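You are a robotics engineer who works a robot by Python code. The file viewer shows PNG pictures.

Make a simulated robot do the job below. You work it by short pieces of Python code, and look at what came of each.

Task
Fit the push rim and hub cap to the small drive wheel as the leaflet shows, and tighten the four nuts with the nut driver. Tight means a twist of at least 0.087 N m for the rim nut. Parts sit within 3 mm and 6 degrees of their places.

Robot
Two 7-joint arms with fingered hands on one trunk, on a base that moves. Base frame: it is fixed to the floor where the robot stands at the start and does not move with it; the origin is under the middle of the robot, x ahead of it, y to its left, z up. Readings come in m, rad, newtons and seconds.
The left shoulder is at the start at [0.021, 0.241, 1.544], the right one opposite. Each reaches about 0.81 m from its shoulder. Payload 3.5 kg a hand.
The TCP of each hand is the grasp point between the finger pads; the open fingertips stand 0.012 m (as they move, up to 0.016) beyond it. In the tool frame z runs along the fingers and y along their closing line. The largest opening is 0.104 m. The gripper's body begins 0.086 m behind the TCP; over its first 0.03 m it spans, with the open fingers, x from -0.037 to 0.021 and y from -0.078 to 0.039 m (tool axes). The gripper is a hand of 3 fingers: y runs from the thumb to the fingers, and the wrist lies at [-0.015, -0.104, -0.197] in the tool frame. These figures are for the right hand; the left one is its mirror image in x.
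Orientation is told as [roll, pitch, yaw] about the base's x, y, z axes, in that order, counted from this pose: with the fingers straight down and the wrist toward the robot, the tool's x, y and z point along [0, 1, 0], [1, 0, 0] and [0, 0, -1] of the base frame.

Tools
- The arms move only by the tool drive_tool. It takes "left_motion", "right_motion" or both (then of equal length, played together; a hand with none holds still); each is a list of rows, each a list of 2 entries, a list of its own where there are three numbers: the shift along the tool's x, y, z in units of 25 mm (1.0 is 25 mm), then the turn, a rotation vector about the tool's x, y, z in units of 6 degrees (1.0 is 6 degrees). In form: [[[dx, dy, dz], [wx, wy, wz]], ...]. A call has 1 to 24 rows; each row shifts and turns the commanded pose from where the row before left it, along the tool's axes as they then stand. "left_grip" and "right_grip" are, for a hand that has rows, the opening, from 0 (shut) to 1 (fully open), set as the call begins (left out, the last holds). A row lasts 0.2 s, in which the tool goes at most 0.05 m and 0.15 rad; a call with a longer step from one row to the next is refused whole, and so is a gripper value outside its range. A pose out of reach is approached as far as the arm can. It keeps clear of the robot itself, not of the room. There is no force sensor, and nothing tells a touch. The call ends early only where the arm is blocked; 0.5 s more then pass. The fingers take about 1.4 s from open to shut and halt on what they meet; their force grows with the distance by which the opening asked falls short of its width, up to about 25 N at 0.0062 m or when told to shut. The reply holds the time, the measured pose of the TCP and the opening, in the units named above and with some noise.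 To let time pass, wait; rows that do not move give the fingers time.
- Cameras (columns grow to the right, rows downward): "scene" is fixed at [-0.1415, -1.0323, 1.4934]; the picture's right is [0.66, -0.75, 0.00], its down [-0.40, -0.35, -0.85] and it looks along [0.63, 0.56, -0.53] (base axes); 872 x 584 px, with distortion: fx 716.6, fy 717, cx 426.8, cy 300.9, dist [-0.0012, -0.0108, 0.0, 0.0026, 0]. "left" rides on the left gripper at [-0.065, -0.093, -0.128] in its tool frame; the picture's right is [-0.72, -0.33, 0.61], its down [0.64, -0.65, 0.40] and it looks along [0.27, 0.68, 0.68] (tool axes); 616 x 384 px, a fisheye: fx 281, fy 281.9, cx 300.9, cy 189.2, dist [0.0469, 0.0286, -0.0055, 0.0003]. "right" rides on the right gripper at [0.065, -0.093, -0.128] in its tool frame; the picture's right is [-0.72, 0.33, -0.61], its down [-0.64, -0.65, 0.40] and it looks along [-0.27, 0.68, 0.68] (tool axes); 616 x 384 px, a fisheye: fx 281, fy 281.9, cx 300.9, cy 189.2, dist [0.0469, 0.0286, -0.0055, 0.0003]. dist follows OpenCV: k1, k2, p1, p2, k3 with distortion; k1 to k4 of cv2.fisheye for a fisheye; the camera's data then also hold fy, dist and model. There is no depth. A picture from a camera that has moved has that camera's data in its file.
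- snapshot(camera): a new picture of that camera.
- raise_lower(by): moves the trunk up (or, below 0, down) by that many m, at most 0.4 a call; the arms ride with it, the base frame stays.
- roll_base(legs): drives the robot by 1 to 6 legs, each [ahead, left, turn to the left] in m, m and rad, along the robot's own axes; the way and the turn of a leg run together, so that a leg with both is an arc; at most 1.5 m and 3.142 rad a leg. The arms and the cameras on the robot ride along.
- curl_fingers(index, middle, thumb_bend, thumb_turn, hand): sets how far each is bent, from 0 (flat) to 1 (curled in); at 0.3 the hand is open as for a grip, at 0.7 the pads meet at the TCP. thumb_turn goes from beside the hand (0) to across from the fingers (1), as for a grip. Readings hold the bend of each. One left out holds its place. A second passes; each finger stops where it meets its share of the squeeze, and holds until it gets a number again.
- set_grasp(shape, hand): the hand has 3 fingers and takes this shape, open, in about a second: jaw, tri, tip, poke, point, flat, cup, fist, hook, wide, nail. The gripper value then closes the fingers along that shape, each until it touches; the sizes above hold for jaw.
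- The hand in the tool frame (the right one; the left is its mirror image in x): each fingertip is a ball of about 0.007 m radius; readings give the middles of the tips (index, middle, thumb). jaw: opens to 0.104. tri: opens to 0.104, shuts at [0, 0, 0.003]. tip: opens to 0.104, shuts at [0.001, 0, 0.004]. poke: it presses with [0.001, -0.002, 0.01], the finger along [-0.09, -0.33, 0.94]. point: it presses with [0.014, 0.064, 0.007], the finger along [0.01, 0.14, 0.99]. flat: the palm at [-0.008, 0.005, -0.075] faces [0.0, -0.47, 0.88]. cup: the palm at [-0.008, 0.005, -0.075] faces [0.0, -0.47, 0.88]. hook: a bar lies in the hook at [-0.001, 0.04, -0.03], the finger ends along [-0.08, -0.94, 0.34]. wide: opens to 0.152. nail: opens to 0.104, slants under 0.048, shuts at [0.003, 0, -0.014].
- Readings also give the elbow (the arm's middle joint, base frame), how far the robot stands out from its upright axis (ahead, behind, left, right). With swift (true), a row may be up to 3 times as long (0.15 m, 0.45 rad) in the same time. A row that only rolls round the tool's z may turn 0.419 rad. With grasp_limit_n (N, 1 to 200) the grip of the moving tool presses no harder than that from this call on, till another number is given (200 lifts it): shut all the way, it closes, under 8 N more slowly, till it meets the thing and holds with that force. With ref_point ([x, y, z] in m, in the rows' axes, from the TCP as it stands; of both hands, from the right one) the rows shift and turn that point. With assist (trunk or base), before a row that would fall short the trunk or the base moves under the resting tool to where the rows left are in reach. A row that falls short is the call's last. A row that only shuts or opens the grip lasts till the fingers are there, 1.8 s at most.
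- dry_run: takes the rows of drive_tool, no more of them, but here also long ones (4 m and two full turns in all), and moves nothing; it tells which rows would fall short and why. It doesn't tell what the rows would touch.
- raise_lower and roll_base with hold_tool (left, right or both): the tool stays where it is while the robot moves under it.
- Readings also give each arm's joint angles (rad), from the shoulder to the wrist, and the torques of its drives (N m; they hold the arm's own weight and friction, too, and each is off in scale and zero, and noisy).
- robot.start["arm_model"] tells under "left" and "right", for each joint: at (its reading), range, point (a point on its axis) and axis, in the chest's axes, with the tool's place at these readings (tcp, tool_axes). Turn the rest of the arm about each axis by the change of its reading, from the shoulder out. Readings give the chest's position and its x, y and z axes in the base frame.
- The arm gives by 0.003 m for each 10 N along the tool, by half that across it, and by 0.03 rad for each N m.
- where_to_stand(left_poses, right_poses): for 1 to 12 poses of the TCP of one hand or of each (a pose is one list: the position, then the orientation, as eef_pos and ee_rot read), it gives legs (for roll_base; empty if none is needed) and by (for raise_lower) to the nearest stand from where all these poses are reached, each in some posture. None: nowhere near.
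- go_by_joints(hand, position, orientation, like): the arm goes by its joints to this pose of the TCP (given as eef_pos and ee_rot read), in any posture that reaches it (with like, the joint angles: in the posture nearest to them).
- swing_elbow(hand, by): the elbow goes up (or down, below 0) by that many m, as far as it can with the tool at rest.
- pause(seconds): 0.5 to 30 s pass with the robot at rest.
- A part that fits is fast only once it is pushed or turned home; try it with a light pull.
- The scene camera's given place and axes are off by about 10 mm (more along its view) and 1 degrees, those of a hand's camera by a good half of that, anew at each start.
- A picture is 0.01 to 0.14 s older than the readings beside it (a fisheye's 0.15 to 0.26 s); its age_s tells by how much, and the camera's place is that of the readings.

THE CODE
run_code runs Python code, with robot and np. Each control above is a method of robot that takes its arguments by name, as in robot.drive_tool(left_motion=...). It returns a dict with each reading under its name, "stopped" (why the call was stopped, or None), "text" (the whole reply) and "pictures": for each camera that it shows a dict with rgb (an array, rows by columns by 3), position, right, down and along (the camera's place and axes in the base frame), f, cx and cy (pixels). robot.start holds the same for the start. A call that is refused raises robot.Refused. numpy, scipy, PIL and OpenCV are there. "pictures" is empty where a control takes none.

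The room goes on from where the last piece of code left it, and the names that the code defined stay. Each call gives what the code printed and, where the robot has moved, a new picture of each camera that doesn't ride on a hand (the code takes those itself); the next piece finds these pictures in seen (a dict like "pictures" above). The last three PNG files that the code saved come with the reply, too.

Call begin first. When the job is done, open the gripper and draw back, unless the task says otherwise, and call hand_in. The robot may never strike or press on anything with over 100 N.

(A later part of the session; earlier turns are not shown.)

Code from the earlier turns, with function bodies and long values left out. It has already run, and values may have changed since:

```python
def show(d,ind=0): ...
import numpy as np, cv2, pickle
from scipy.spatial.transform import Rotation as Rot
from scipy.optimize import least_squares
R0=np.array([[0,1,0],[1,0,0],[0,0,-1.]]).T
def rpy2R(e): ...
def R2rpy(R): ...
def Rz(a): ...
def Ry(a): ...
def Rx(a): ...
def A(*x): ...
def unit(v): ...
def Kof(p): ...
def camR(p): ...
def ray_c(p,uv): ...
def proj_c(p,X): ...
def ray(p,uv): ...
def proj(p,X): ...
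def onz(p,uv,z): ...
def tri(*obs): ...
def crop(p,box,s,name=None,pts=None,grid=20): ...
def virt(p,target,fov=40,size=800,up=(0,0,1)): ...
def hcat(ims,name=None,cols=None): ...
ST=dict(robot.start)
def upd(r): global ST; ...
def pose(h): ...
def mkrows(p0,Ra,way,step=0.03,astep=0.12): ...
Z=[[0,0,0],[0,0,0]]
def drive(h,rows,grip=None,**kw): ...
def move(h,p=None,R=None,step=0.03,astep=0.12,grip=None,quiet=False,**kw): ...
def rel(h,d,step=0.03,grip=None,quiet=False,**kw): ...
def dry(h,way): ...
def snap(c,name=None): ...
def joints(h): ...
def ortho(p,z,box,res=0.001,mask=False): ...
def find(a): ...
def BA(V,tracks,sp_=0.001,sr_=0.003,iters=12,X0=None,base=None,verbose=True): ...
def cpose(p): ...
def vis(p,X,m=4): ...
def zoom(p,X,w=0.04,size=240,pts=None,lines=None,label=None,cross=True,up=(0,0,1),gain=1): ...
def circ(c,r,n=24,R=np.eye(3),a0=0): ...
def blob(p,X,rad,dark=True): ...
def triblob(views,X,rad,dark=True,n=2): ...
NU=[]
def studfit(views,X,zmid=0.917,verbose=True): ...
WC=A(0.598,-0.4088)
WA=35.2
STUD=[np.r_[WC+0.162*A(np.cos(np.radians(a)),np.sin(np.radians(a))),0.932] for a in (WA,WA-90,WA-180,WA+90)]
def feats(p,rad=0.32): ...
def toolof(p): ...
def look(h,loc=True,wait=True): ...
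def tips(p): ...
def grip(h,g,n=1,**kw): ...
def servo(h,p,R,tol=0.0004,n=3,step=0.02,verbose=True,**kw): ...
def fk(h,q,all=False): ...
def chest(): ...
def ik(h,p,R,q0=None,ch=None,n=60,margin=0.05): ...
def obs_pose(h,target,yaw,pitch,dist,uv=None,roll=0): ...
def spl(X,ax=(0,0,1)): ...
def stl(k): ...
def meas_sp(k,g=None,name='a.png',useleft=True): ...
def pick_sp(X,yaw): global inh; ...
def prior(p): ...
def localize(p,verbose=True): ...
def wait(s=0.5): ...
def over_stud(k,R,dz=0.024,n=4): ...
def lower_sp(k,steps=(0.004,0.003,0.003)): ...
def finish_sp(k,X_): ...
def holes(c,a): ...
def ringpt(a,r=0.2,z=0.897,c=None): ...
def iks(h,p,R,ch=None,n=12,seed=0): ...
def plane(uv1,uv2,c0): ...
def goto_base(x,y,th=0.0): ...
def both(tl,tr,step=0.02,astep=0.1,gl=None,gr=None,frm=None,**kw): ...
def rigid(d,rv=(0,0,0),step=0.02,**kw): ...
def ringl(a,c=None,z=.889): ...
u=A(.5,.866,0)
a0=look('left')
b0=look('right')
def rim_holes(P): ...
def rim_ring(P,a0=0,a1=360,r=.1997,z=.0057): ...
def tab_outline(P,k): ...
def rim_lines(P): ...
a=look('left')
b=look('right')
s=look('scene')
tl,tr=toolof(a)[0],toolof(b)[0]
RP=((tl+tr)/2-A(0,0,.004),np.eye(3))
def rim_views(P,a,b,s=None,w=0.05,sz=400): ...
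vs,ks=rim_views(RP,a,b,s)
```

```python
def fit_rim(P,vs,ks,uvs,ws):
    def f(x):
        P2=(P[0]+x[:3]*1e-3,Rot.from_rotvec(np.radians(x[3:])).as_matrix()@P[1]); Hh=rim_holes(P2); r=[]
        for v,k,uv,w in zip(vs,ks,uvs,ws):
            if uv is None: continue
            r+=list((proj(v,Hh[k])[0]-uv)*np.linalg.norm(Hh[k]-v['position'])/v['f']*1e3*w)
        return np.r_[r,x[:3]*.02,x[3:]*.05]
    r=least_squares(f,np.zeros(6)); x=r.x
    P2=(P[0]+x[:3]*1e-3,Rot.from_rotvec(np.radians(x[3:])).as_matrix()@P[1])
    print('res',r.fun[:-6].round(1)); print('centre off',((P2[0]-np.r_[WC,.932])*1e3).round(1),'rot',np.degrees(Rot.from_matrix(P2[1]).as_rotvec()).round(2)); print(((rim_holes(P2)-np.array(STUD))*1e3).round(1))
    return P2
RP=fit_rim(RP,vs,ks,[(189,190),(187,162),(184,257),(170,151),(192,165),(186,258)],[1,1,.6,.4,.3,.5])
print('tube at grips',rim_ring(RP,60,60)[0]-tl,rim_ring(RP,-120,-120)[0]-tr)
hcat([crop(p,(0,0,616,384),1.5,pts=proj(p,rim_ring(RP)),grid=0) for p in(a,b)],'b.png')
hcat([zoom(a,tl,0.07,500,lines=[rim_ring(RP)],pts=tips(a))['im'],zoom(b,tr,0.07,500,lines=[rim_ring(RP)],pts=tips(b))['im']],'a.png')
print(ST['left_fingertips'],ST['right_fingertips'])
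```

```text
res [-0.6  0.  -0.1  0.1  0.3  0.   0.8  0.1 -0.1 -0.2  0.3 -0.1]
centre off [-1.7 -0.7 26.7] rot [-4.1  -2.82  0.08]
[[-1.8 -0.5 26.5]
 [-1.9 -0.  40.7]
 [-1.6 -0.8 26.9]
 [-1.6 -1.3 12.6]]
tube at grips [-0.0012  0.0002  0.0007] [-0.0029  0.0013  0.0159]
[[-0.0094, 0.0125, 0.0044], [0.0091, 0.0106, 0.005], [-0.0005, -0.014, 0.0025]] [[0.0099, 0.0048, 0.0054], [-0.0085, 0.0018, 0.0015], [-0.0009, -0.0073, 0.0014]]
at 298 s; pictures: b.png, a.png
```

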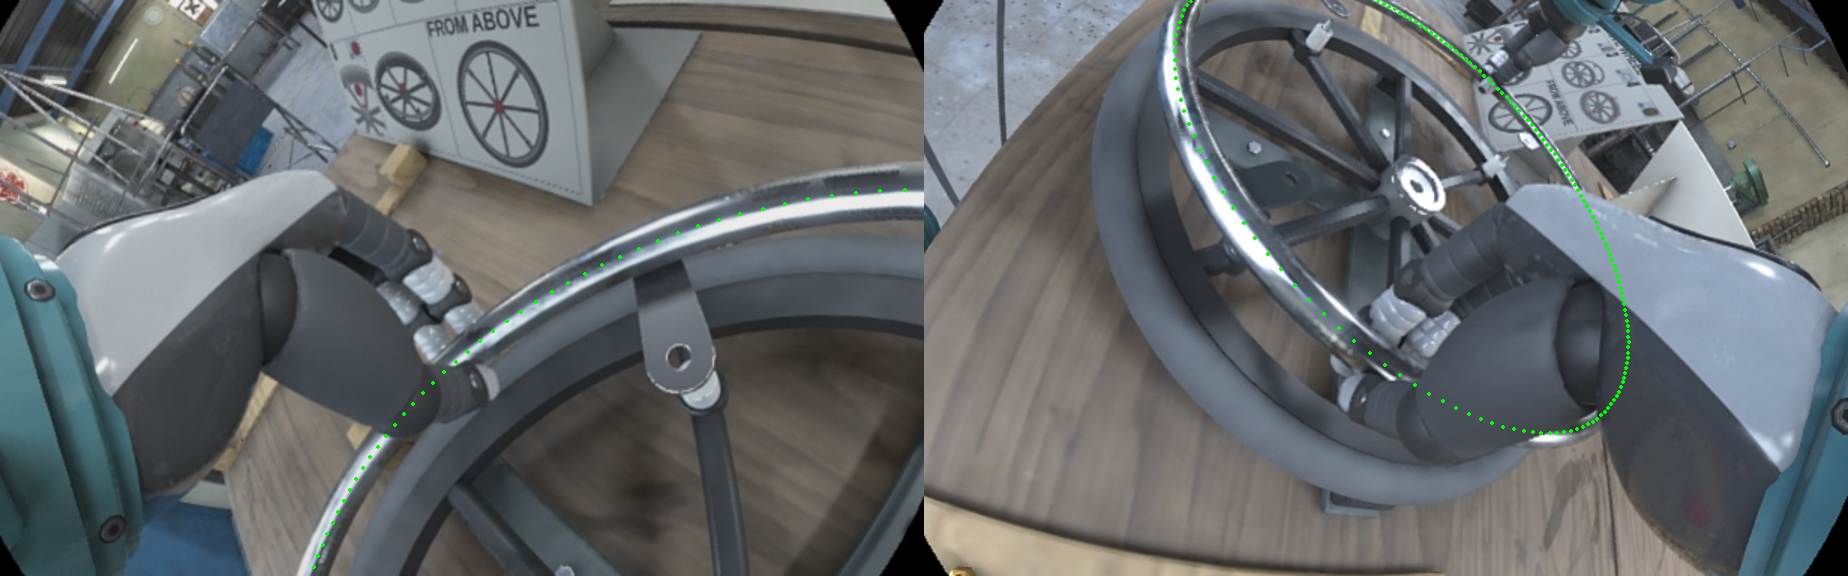

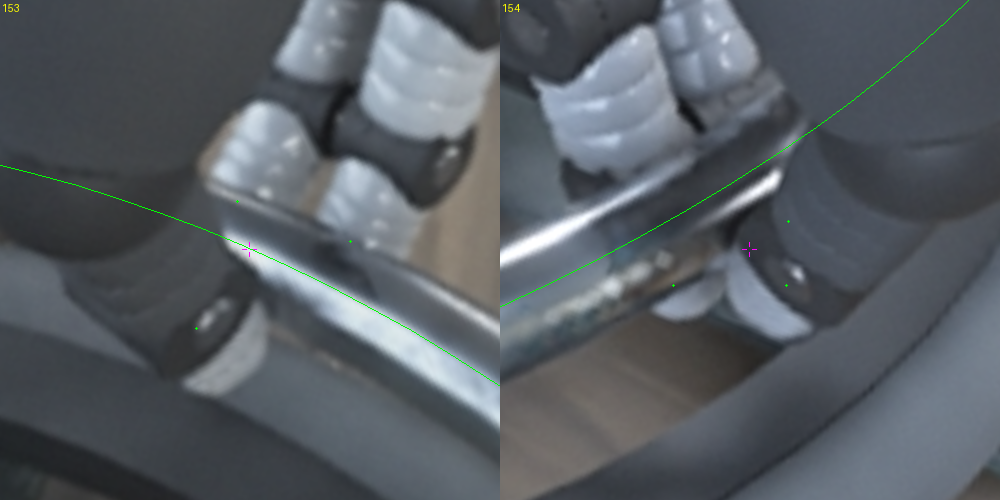

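```python
def rim_move(P,P2,step=0.004,astep=0.02):
    Q=P2[1]@P[1].T; (pl,Rl),(pr,Rr)=pose('left'),pose('right')
    both((P2[0]+Q@(pl-P[0]),Q@Rl),(P2[0]+Q@(pr-P[0]),Q@Rr),step,astep); return P2
RP=rim_move(RP,(np.r_[WC,0.932+0.016],np.eye(3))); wait()
a=look('left');b=look('right');s=look('scene')
vs,ks=rim_views(RP,a,b,s)
hcat([v['im'] for v in vs],'a.png',3)
hcat([crop(p,(0,0,616,384),1.5,pts=proj(p,rim_ring(RP)),grid=0) for p in(a,b)],'b.png')
```

```text
L [ 0.6994 -0.2352  0.953 ] R [ 0.4989 -0.5811  0.9356] gaps 0.0104 0.0013
loc left 156 n 2 / 4 med 0.81 dx [-0.9  0.3 -0.1  0.3  1.4  2.3] sd [0.52 0.54 0.54]
loc right 157 n 13 / 23 med 0.68 dx [ 0.3 -0.4  0.1 -0.7 -0.7 -0.7] sd [0.36 0.37 0.45]
at 300 s; pictures: scene, a.png, b.png
```

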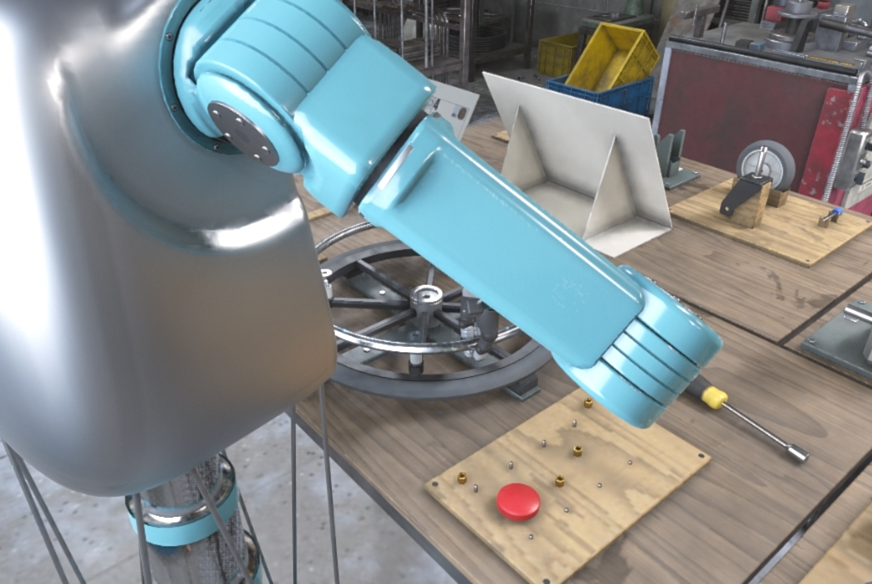

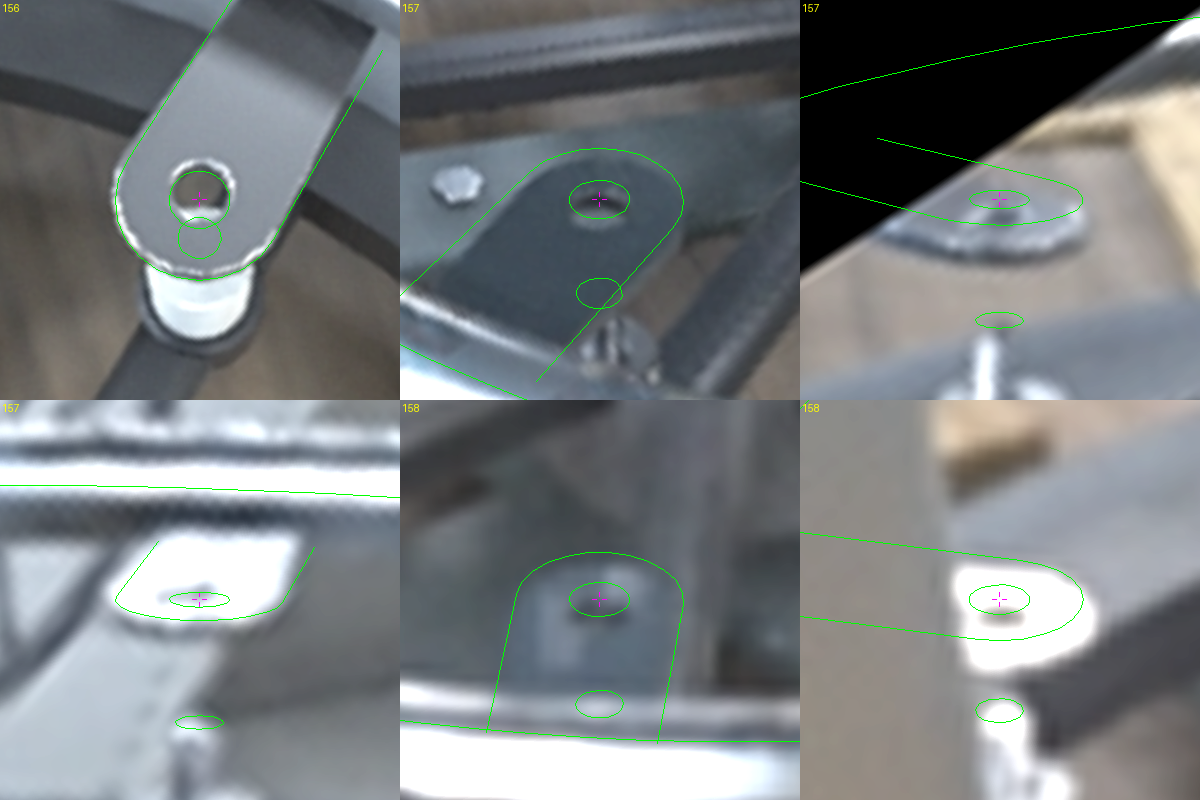

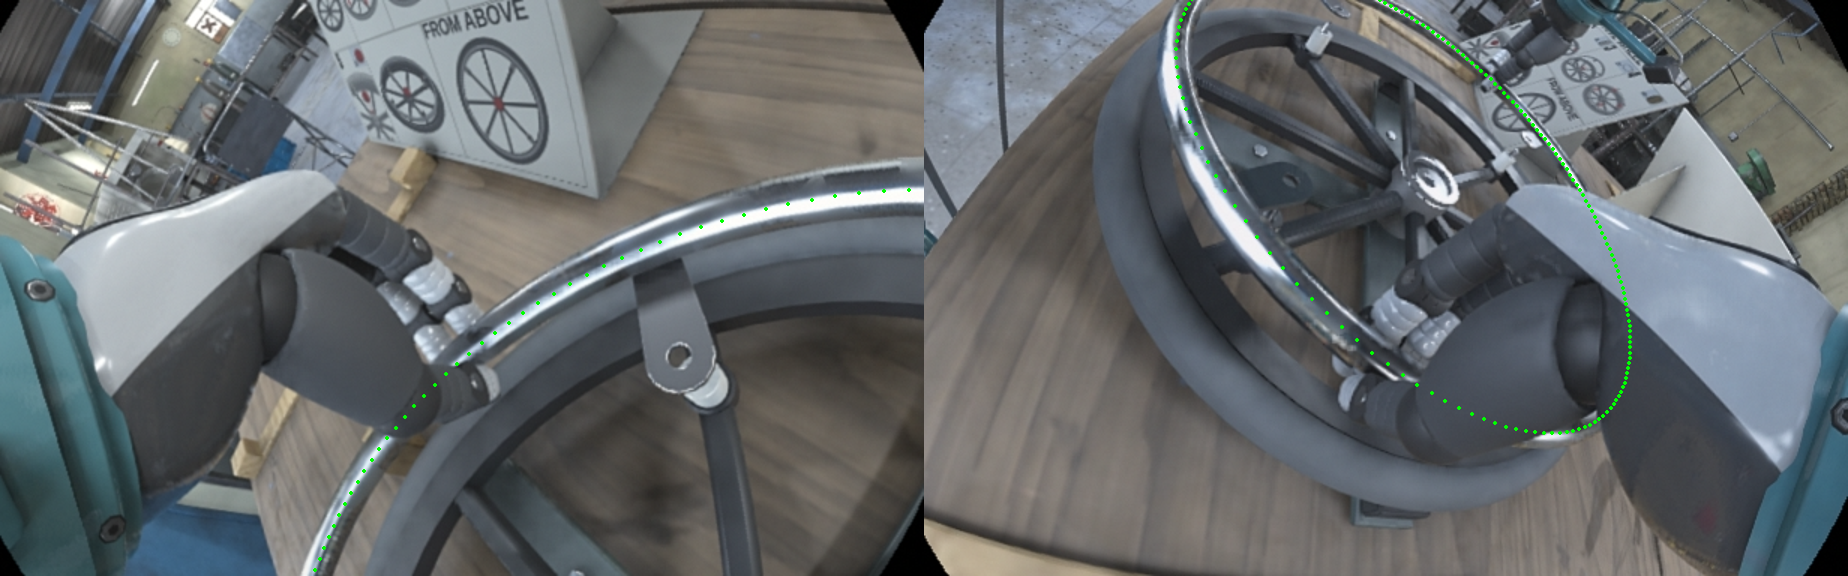

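```python
RP=fit_rim(RP,vs,ks,[(202,189),(200,207),(205,211),(189,192),(199,215),(197,213)],[1,1,.6,.4,.3,.5])
RP=rim_move(RP,(np.r_[WC,0.932+0.006],np.eye(3))); wait()
a=look('left');b=look('right');s=look('scene')
vs,ks=rim_views(RP,a,b,s,w=0.04,sz=480)
hcat([v['im'] for v in vs],'a.png',3)
```

```text
res [-0.1 -0.1  0.   0.1 -0.2  0.2  0.4  0.1 -0.1 -0.2  0.1 -0.2]
centre off [ 0.7  1.2 15. ] rot [-0.06 -0.68 -0.03]
[[ 0.7  1.1 16.5]
 [ 0.6  1.1 16.3]
 [ 0.6  1.2 13.6]
 [ 0.8  1.2 13.8]]
L [ 0.6991 -0.2359  0.9439] R [ 0.5006 -0.5813  0.9283] gaps 0.0104 0.0011
loc: few 1
loc right 160 n 11 / 14 med 0.39 dx [-0.4 -1.3  0.1 -2.6  0.3 -0. ] sd [0.31 0.37 0.41]
at 302 s; pictures: scene, a.png
```

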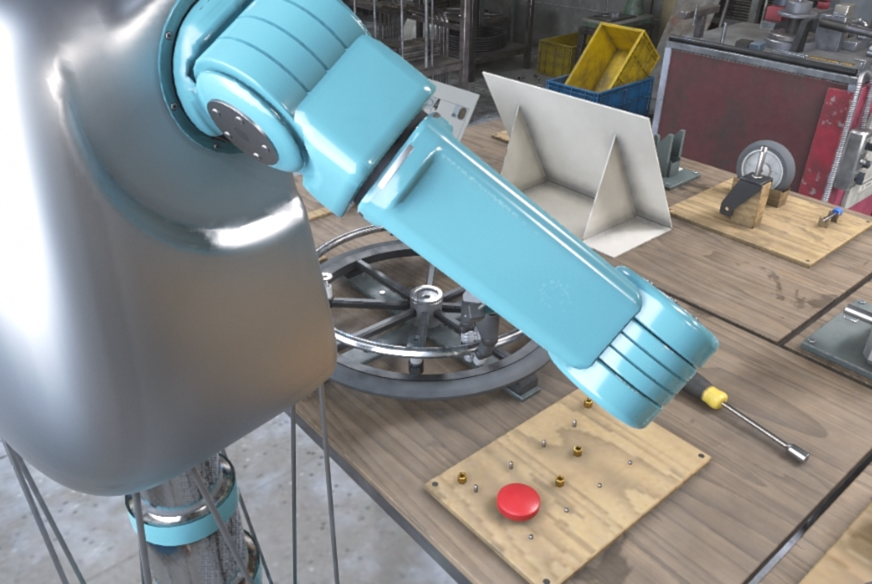

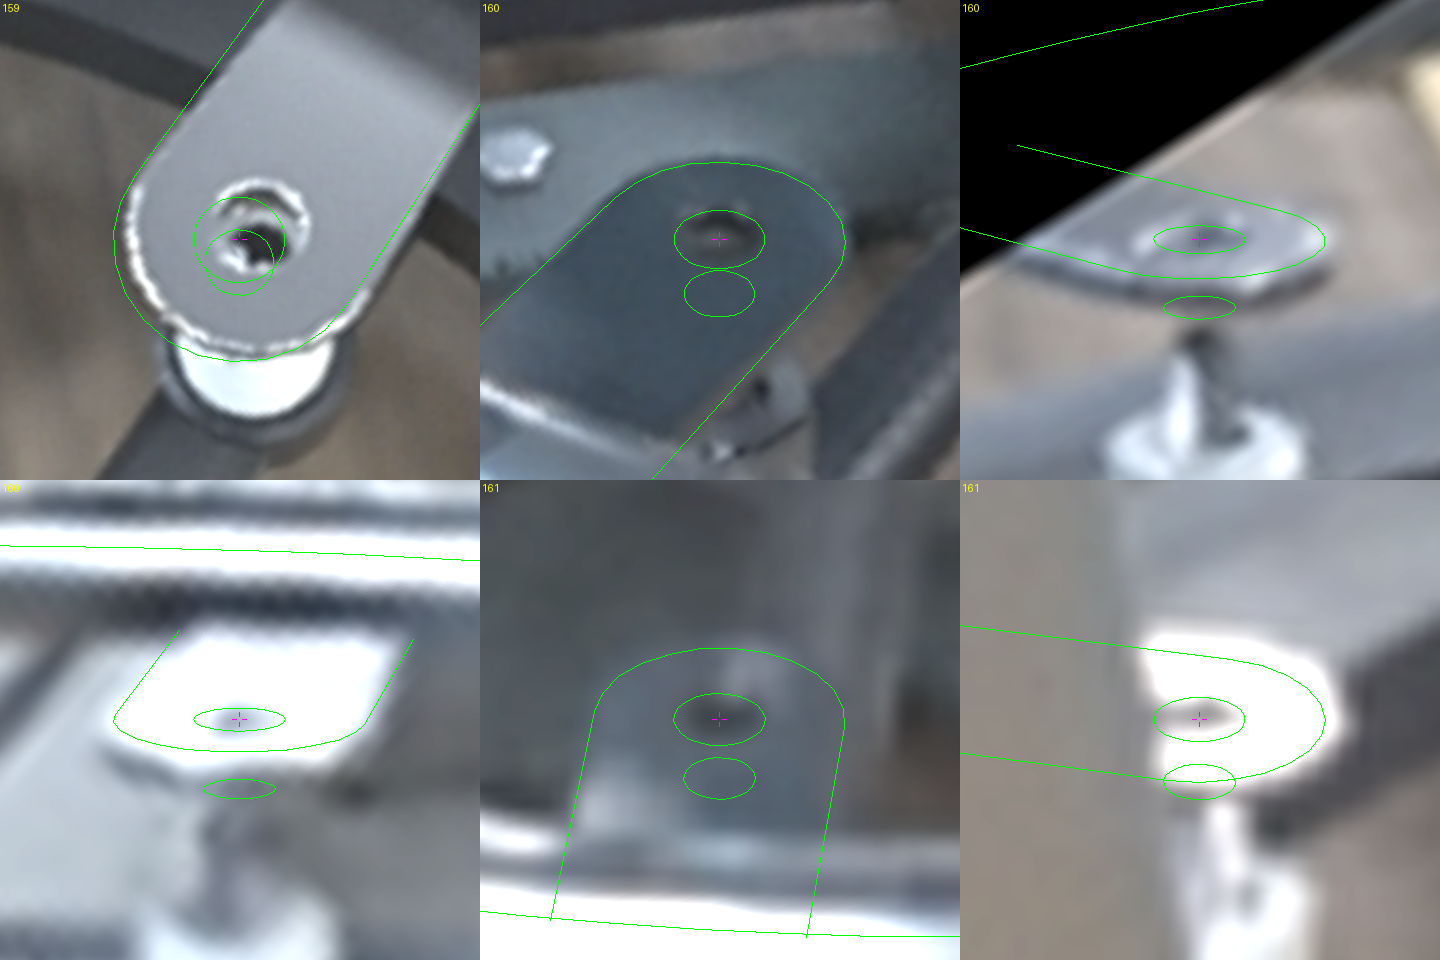

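```python
RP=rim_move(RP,(np.r_[WC,0.932-0.002],np.eye(3)),step=0.002); wait()
a=look('left');b=look('right');s=look('scene')
vs,ks=rim_views(RP,a,b,s,w=0.04,sz=480)
hcat([v['im'] for v in vs],'a.png',3); joints('left'); joints('right')
```

```text
L [ 0.6989 -0.2381  0.9352] R [ 0.4996 -0.5829  0.9212] gaps 0.0104 0.0011
loc: few 1
loc right 163 n 14 / 19 med 0.51 dx [ 0.5 -1.  -0.2 -1.8 -0.2  0.2] sd [0.29 0.36 0.39]
left q [0.913, -0.052, -0.792, 0.602, -0.12, -1.44, 1.6] tq [15.73, -0.7, 1.55, 3.51, -1.34, -0.11, 0.07] elbow [0.3977, -0.2255, 1.2095] chest [0.1333, -0.4307, 1.3848] base [0.1245, -0.4323, 0.011]
right q [0.548, 0.831, -1.096, 1.737, 1.187, -0.696, -0.375] tq [10.08, 7.39, 4.48, 5.15, 0.54, 0.15, 0.02] elbow [0.2788, -0.878, 1.1974] chest [0.1333, -0.4307, 1.3848] base [0.1245, -0.4323, 0.011]
at 304 s; pictures: scene, a.png
```

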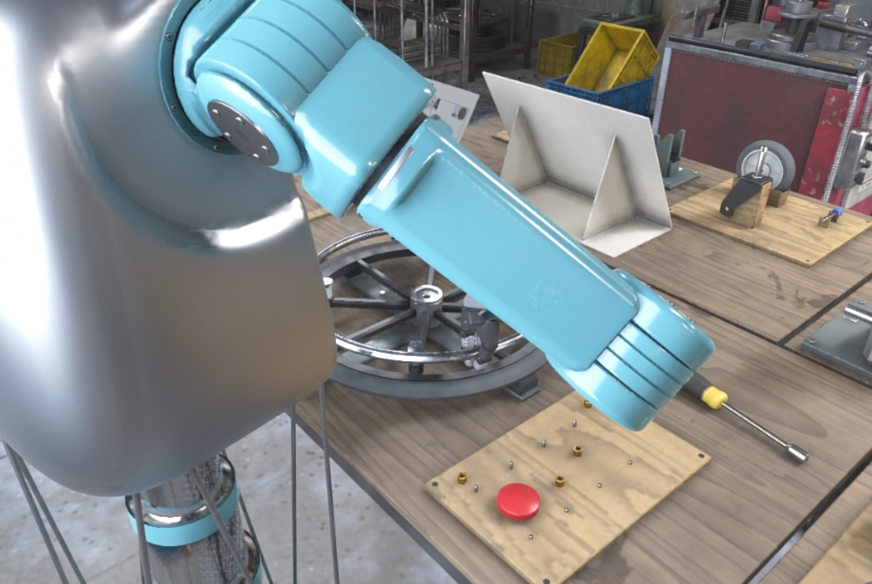

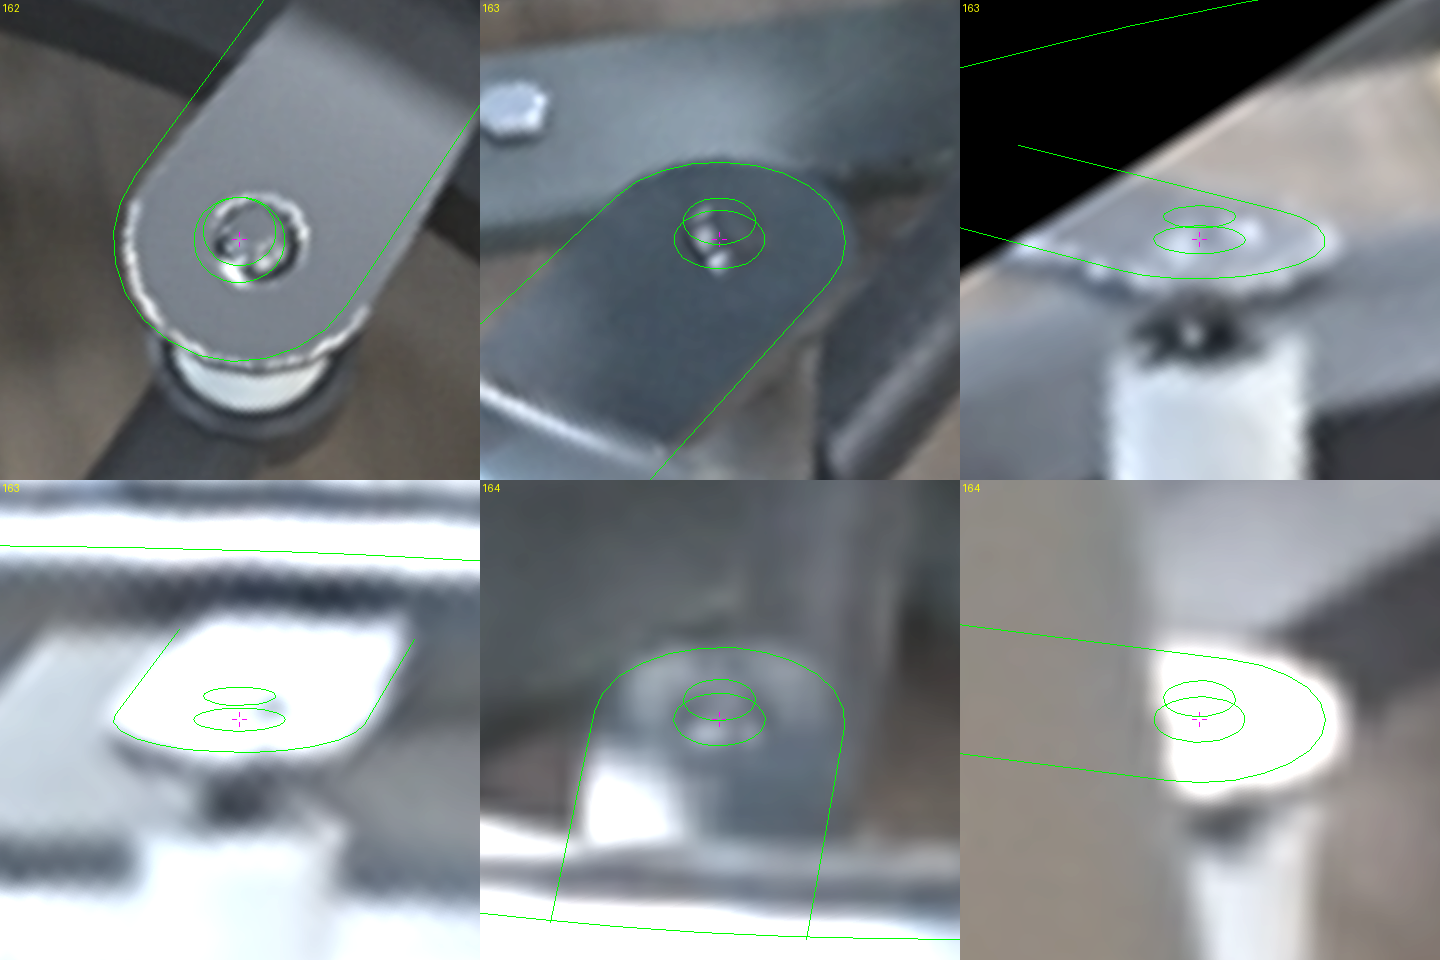

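```python
RP=rim_move(RP,(np.r_[WC,0.9245],np.eye(3)),step=0.002); wait()
a=look('left');b=look('right');s=look('scene')
vs,ks=rim_views(RP,a,b,s,w=0.04,sz=480)
hcat([v['im'] for v in vs],'a.png',3); joints('left'); joints('right')
```

```text
L [ 0.6977 -0.2371  0.9303] R [ 0.5001 -0.5833  0.917 ] gaps 0.0106 0.0008
loc: few 2
loc right 166 n 8 / 15 med 0.54 dx [-0.  -1.1 -0.1 -1.6  1.  -1.3] sd [0.32 0.36 0.34]
left q [0.934, -0.058, -0.857, 0.548, -0.065, -1.408, 1.63] tq [15.36, -1.48, 1.5, 3.41, -1.05, -0.15, 0.03] elbow [0.4008, -0.2309, 1.2141] chest [0.1332, -0.4306, 1.385] base [0.1245, -0.4323, 0.011]
right q [0.545, 0.822, -1.1, 1.717, 1.192, -0.688, -0.391] tq [10.45, 7.3, 4.82, 5.05, 0.49, 0.44, -0.04] elbow [0.2784, -0.8764, 1.1986] chest [0.1332, -0.4306, 1.385] base [0.1245, -0.4323, 0.011]
at 305 s; pictures: scene, a.png
```

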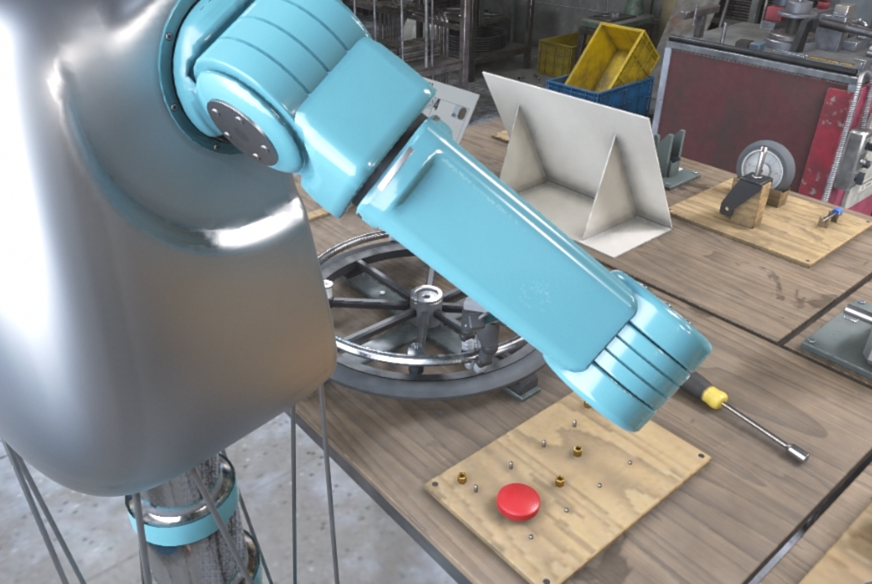

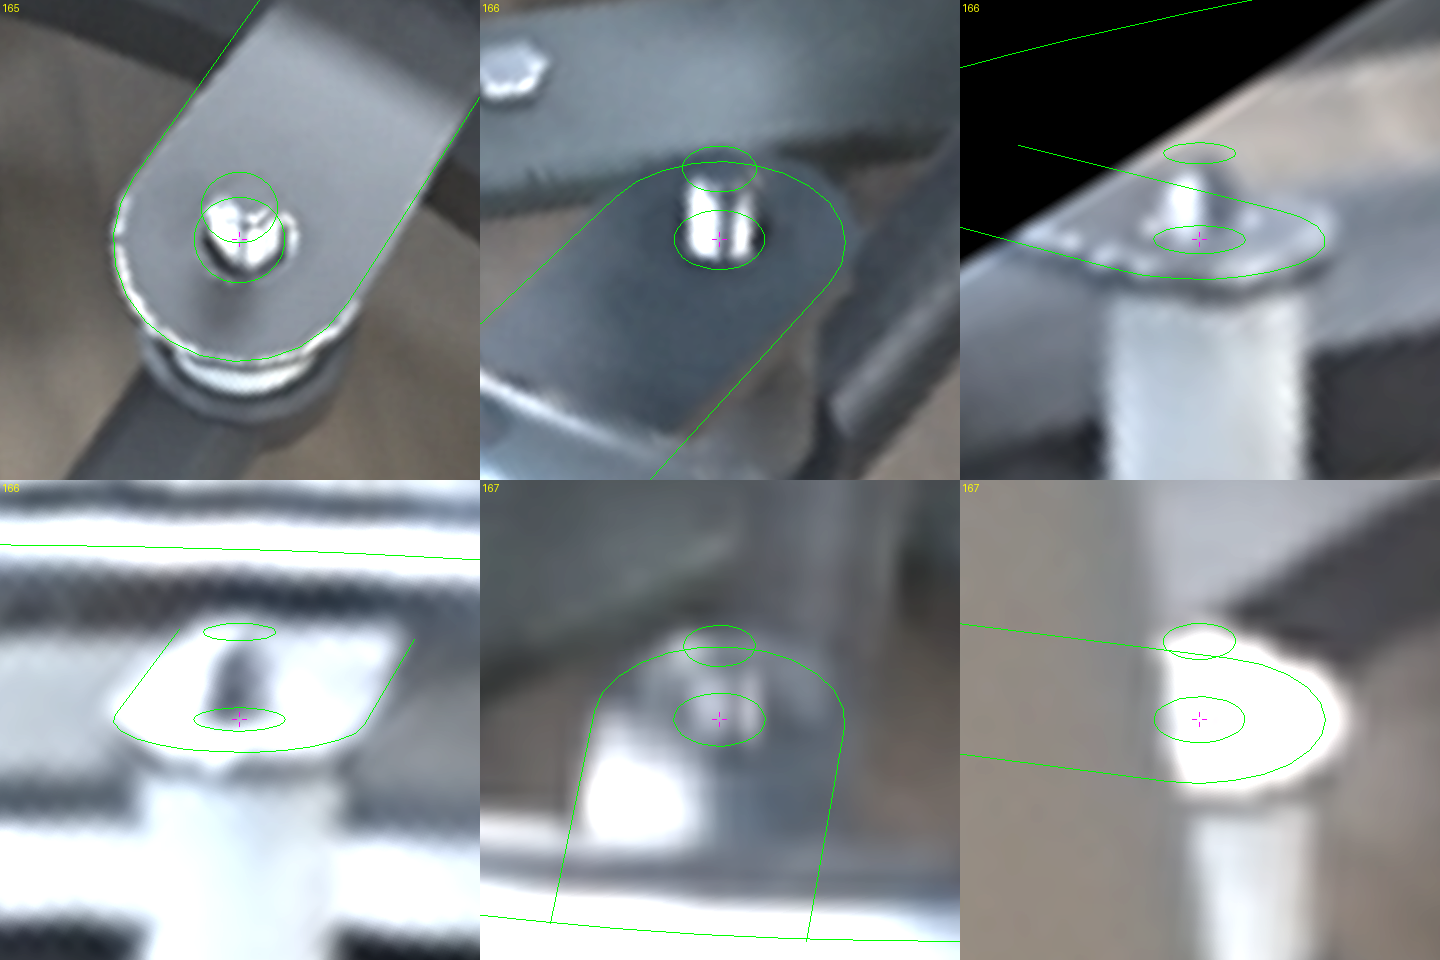

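```python
r=upd(robot.drive_tool(left_motion=[Z]*5,right_motion=[Z]*5,left_grip=0.38,right_grip=0.38)); wait()
print(ST['left_fingertips'],ST['right_fingertips'])
rigid((0,0,0.07),step=0.012)
move('left',(0.60,-0.22,1.03),R0); move('right',(0.60,-0.62,1.01),Rz(10)@R0)
wait(); a=look('left');b=look('right');s=look('scene')
RP=(np.r_[WC,0.924],np.eye(3))
hcat([a['rgb'],b['rgb']],'b.png')
hcat([zoom(p,STUD[k]-A(0,0,.01),0.06,400,lines=rim_lines(RP)[:4]+[circ(STUD[k],.003)],gain=1.2,cross=False)['im'] for p,k in[(a,0),(b,0),(b,1),(a,1),(a,3),(b,2),(a,2),(b,3)]],'a.png',4)
```

```text
[[-0.0094, 0.0257, 0.0042], [0.0094, 0.0257, 0.0041], [-0.0004, -0.028, 0.0026]] [[0.0088, 0.0264, 0.0043], [-0.0085, 0.0273, 0.0039], [0.0014, -0.0272, 0.0031]]
L [ 0.6995 -0.2359  1.0008] R [ 0.5    -0.5849  0.9845] gaps 0.0372 0.0402
left at [ 0.5983 -0.2222  1.0278] err mm [-1.7 -2.2 -2.2] deg [ 0.06 -0.23  0.17] gap 0.0372
right at [ 0.6007 -0.618   1.0101] err mm [0.7 2.  0.1] deg [ 0.08  0.19 -0.49] gap 0.0402
loc left 168 n 11 / 19 med 0.58 dx [-0.1 -0.3  0.1 -0.5 -0.2  1.5] sd [0.43 0.47 0.39]
loc right 169 n 9 / 9 med 0.3 dx [ 0.  -0.1 -0.4 -0.8  0.9 -1.4] sd [0.43 0.48 0.44]
at 315 s; pictures: scene, b.png, a.png
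```

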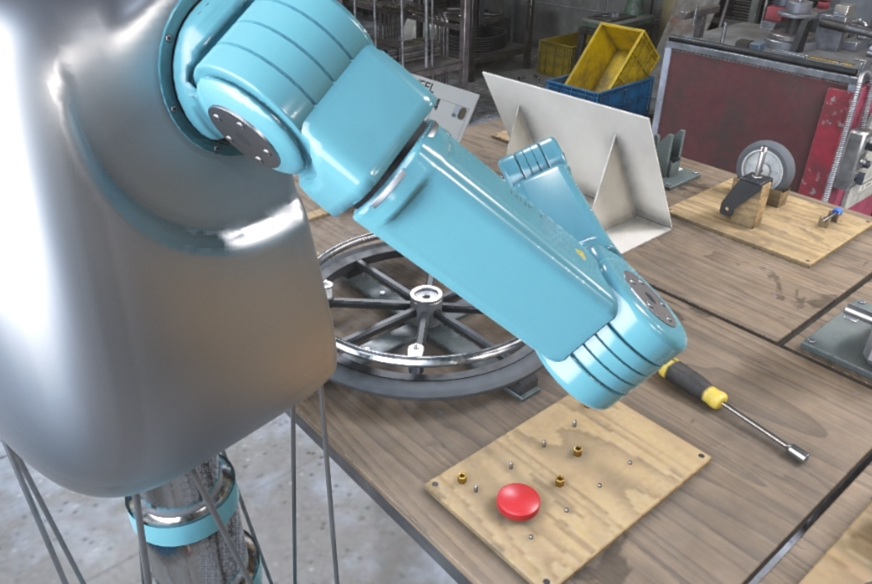

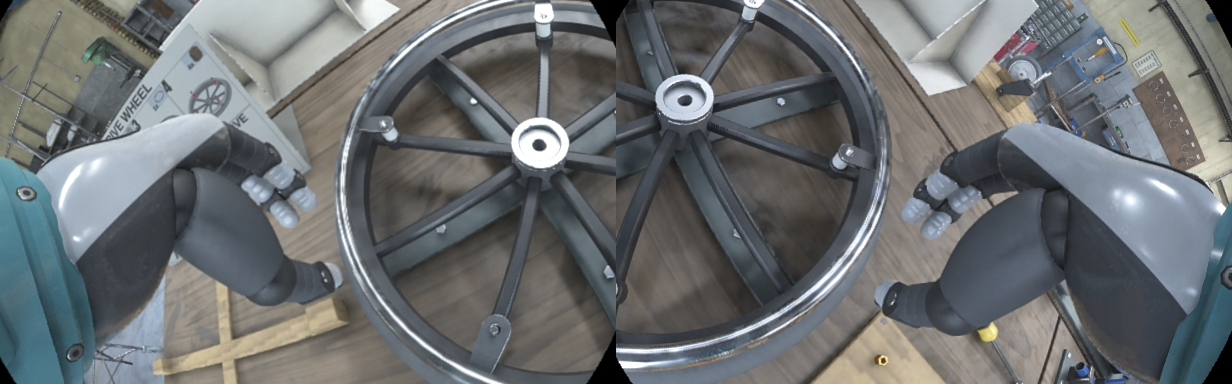

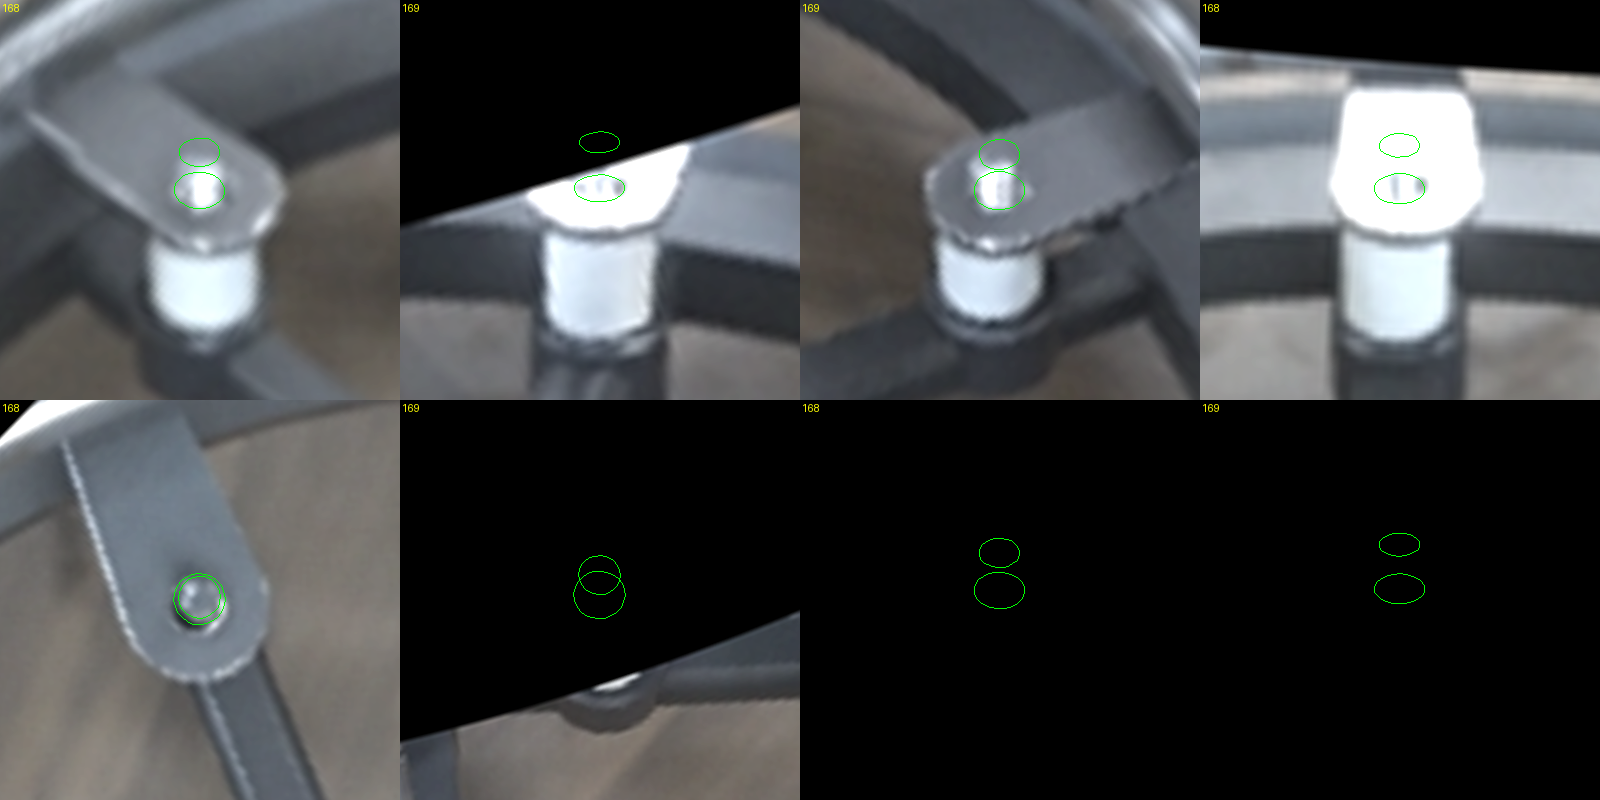

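```python
upd(robot.set_grasp(shape='nail',hand='right')); grip('right',0.2,2)
move('right',(0.58,-0.80,1.0),R0,quiet=True)
NV=[]
for k in(0,1,2,3):
    Rk=R0 if k else Rz(-20)@R0
    P=np.r_[(NU[k]-Rk@A(.065,-.093,0))[:2]+A(-.008,.008),0.895]
    if k==3: move('right',np.r_[pose('right')[0][:2],0.92],quiet=True); P[2]=0.90
    move('right',P+A(0,0,.02),Rk,quiet=True); move('right',P,Rk); wait(); NV.append(look('right'))
move('right',pose('right')[0]+A(0,0,.05),quiet=True)
def orth(p,X,w=0.03,n=450):
    return ortho(p,X[2],(X[0]-w/2,X[0]+w/2,X[1]-w/2,X[1]+w/2),w/n)
ims=[orth(NV[k],np.r_[NU[k][:2],.8686]) for k in range(4)]
ims+=[zoom(NV[j],np.r_[NU[k][:2],.8646],0.03,450,lines=[circ(np.r_[NU[k][:2],z],.0055) for z in(.8606,.8686)],cross=False)['im'] for k,j in[(0,1),(1,2),(1,3),(2,3)]]
hcat(ims,'a.png',4)
```

```text
right gap 0.021 tips [[0.0016, 0.0168, -0.0135], [-0.0086, -0.0041, -0.0477], [0.0023, -0.0178, -0.0153]] bend [0.72, 0.93, 0.5, 1.0]
right at [ 0.6394 -0.8     0.8954] err mm [ 0.3 -0.2  0.4] deg [ 0.11 -0.04  0.12] gap 0.0214
loc right 171 n 35 / 52 med 0.53 dx [-0.2  0.8 -0.2  1.7  1.1 -0.3] sd [0.21 0.29 0.38]
right at [ 0.576  -0.8107  0.8958] err mm [ 0.7 -1.8  0.8] deg [-0.   -0.17 -0.06] gap 0.0214
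loc right 172 n 56 / 77 med 0.36 dx [-0.4  0.4 -0.2  0.3  0.3 -0.2] sd [0.15 0.24 0.26]
right at [ 0.519  -0.8182  0.896 ] err mm [2.7 0.5 1. ] deg [ 0.   -0.34  0.57] gap 0.0214
loc right 173 n 64 / 77 med 0.36 dx [-1.1 -0.1 -0.4  0.2  2.  -0.1] sd [0.14 0.24 0.25]
right at [ 0.4442 -0.7258  0.9002] err mm [-0.   0.4  0.2] deg [-0.29  0.06 -0.17] gap 0.0214
loc right 174 n 34 / 46 med 0.43 dx [ 0.1  0.8  0.2  1.1  0.6 -0.9] sd [0.18 0.32 0.28]
at 332 s; pictures: scene, a.png
```

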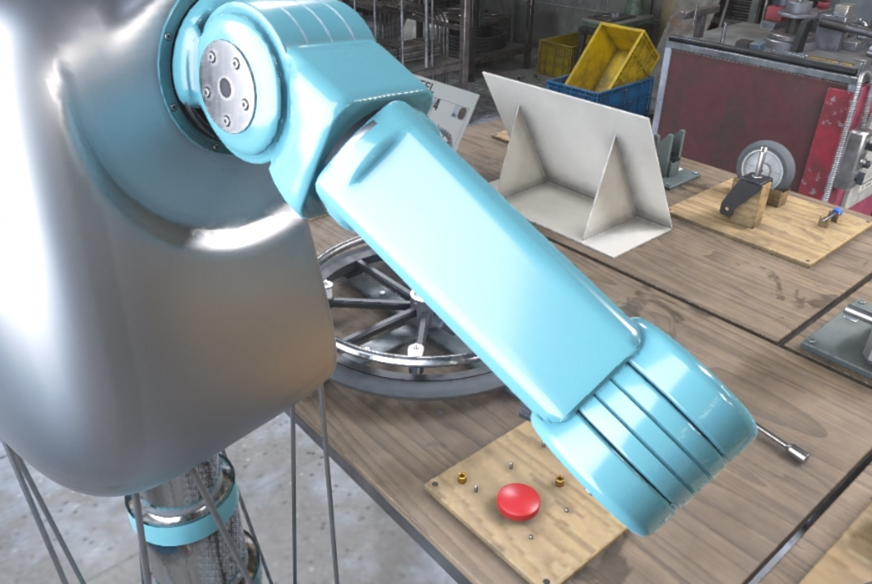

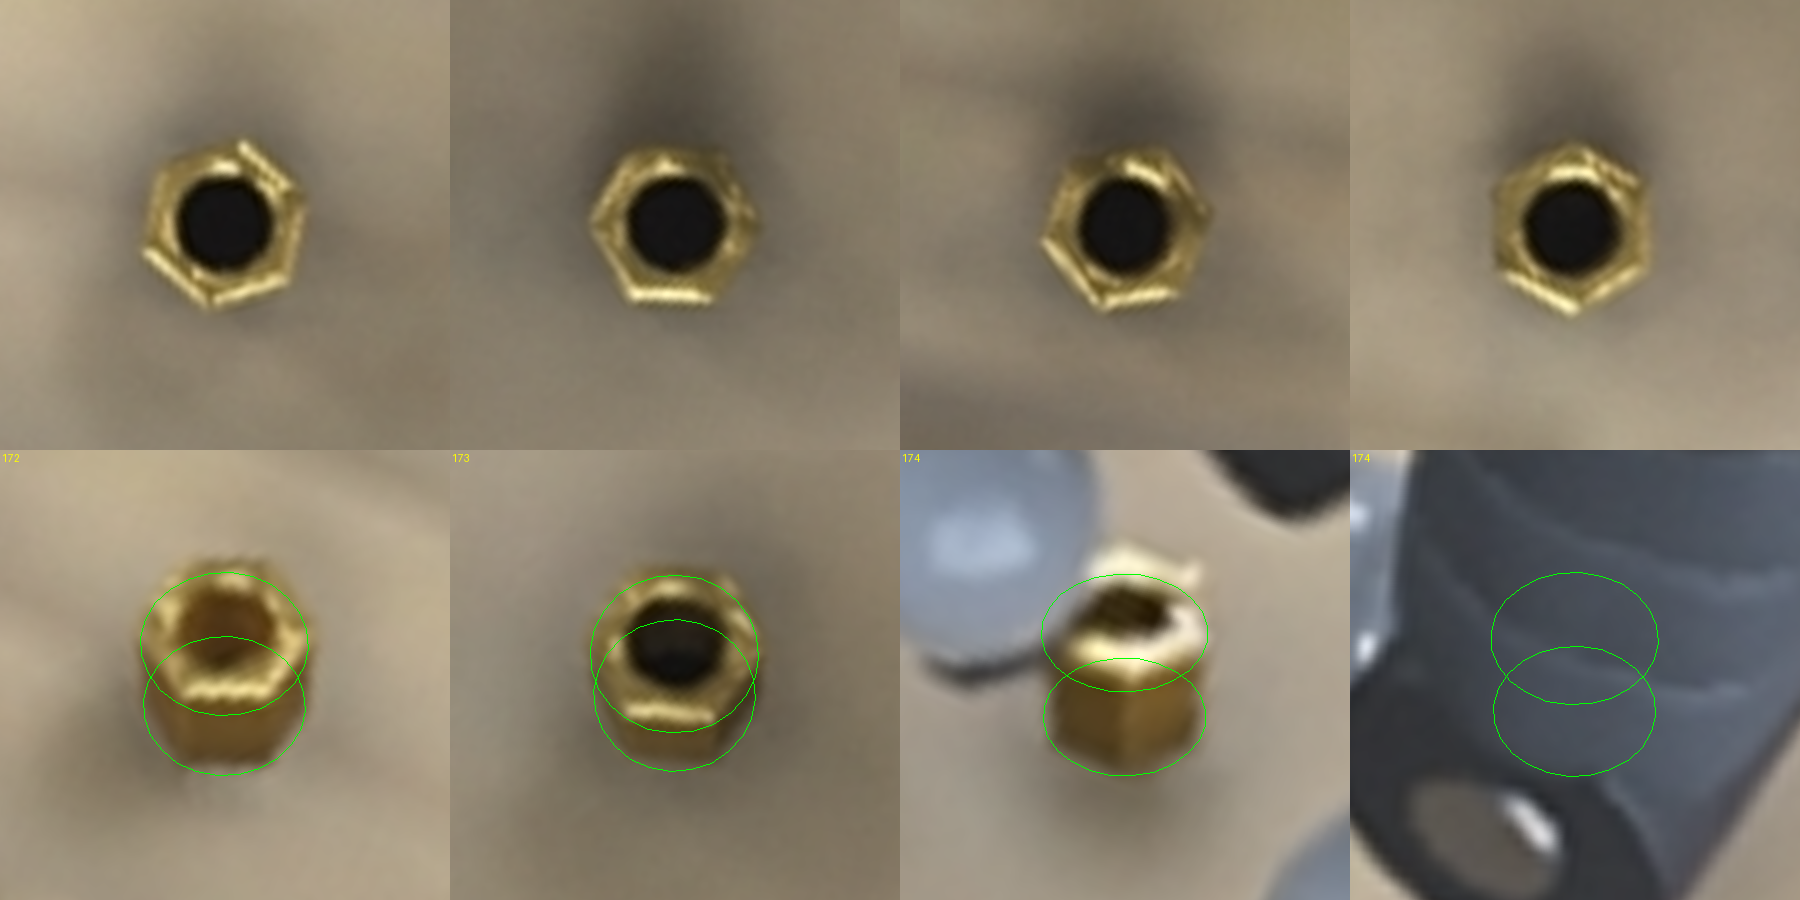

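```python
NA=[18.5,-2.7,9.4,29.3]
for k in range(4):
    X_=np.r_[NU[k][:2],.866]; v,c=blob(NV[k],X_,.0045); NU[k]=np.r_[onz(v,c,.866)[:2],.8703]
print(np.array(NU))
def hexl(X,a,R=np.eye(3),h=0.0097):
    t=circ(X,.00577,6,R,a+30); b=t-h*R[:,2]; return [t,b,circ(X,.0032,R=R)]
NOFF=A(0.0025,-0.0003,0)
def nut_pre(k,yaw=None):
    R=Rz(NA[k] if yaw is None else yaw)@R0; G=NU[k]-R@NOFF
    move('right',np.r_[pose('right')[0][:2],max(0.96,pose('right')[0][2])],quiet=True)
    move('right',np.r_[G[:2],0.96],R,grip=0.21,quiet=True)
    move('right',np.r_[G[:2],0.875],R,quiet=True)
    servo('right',np.r_[G[:2],0.868],R,n=1)
    q=servo('right',np.r_[G[:2],0.8555],R,n=2,step=0.005,tol=0.0005)
    return q
q0=nut_pre(1)
zoom(q0,NU[1],0.05,700,lines=hexl(NU[1],NA[1]),pts=np.r_[tips(q0),tips(q0)[[0,2]].mean(0)[None]],cross=False)['im'].save('a.png')
print(tips(q0),ST['right_fingertips'])
```

```text
[[ 0.5821 -0.7149  0.8703]
 [ 0.4904 -0.752   0.8703]
 [ 0.4312 -0.7617  0.8703]
 [ 0.3589 -0.669   0.8703]]
servo right it 1 n 31 at [ 0.4916 -0.7542  0.8695] err [-1.  -0.3 -1.5] ang 0.44 read [ 0.4908 -0.7556  0.8668]
servo right it 2 n 41 at [ 0.4899 -0.7553  0.8545] err [0.7 0.8 1. ] ang 0.2 read [ 0.4908 -0.7559  0.8553]
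[[ 0.5083 -0.7545  0.8681]
 [ 0.4853 -0.7637  0.9023]
 [ 0.4712 -0.7521  0.8686]] [[0.0017, 0.0184, -0.0135], [-0.0086, -0.0041, -0.0477], [0.0023, -0.0188, -0.0141]]
at 337 s; pictures: scene, a.png
```

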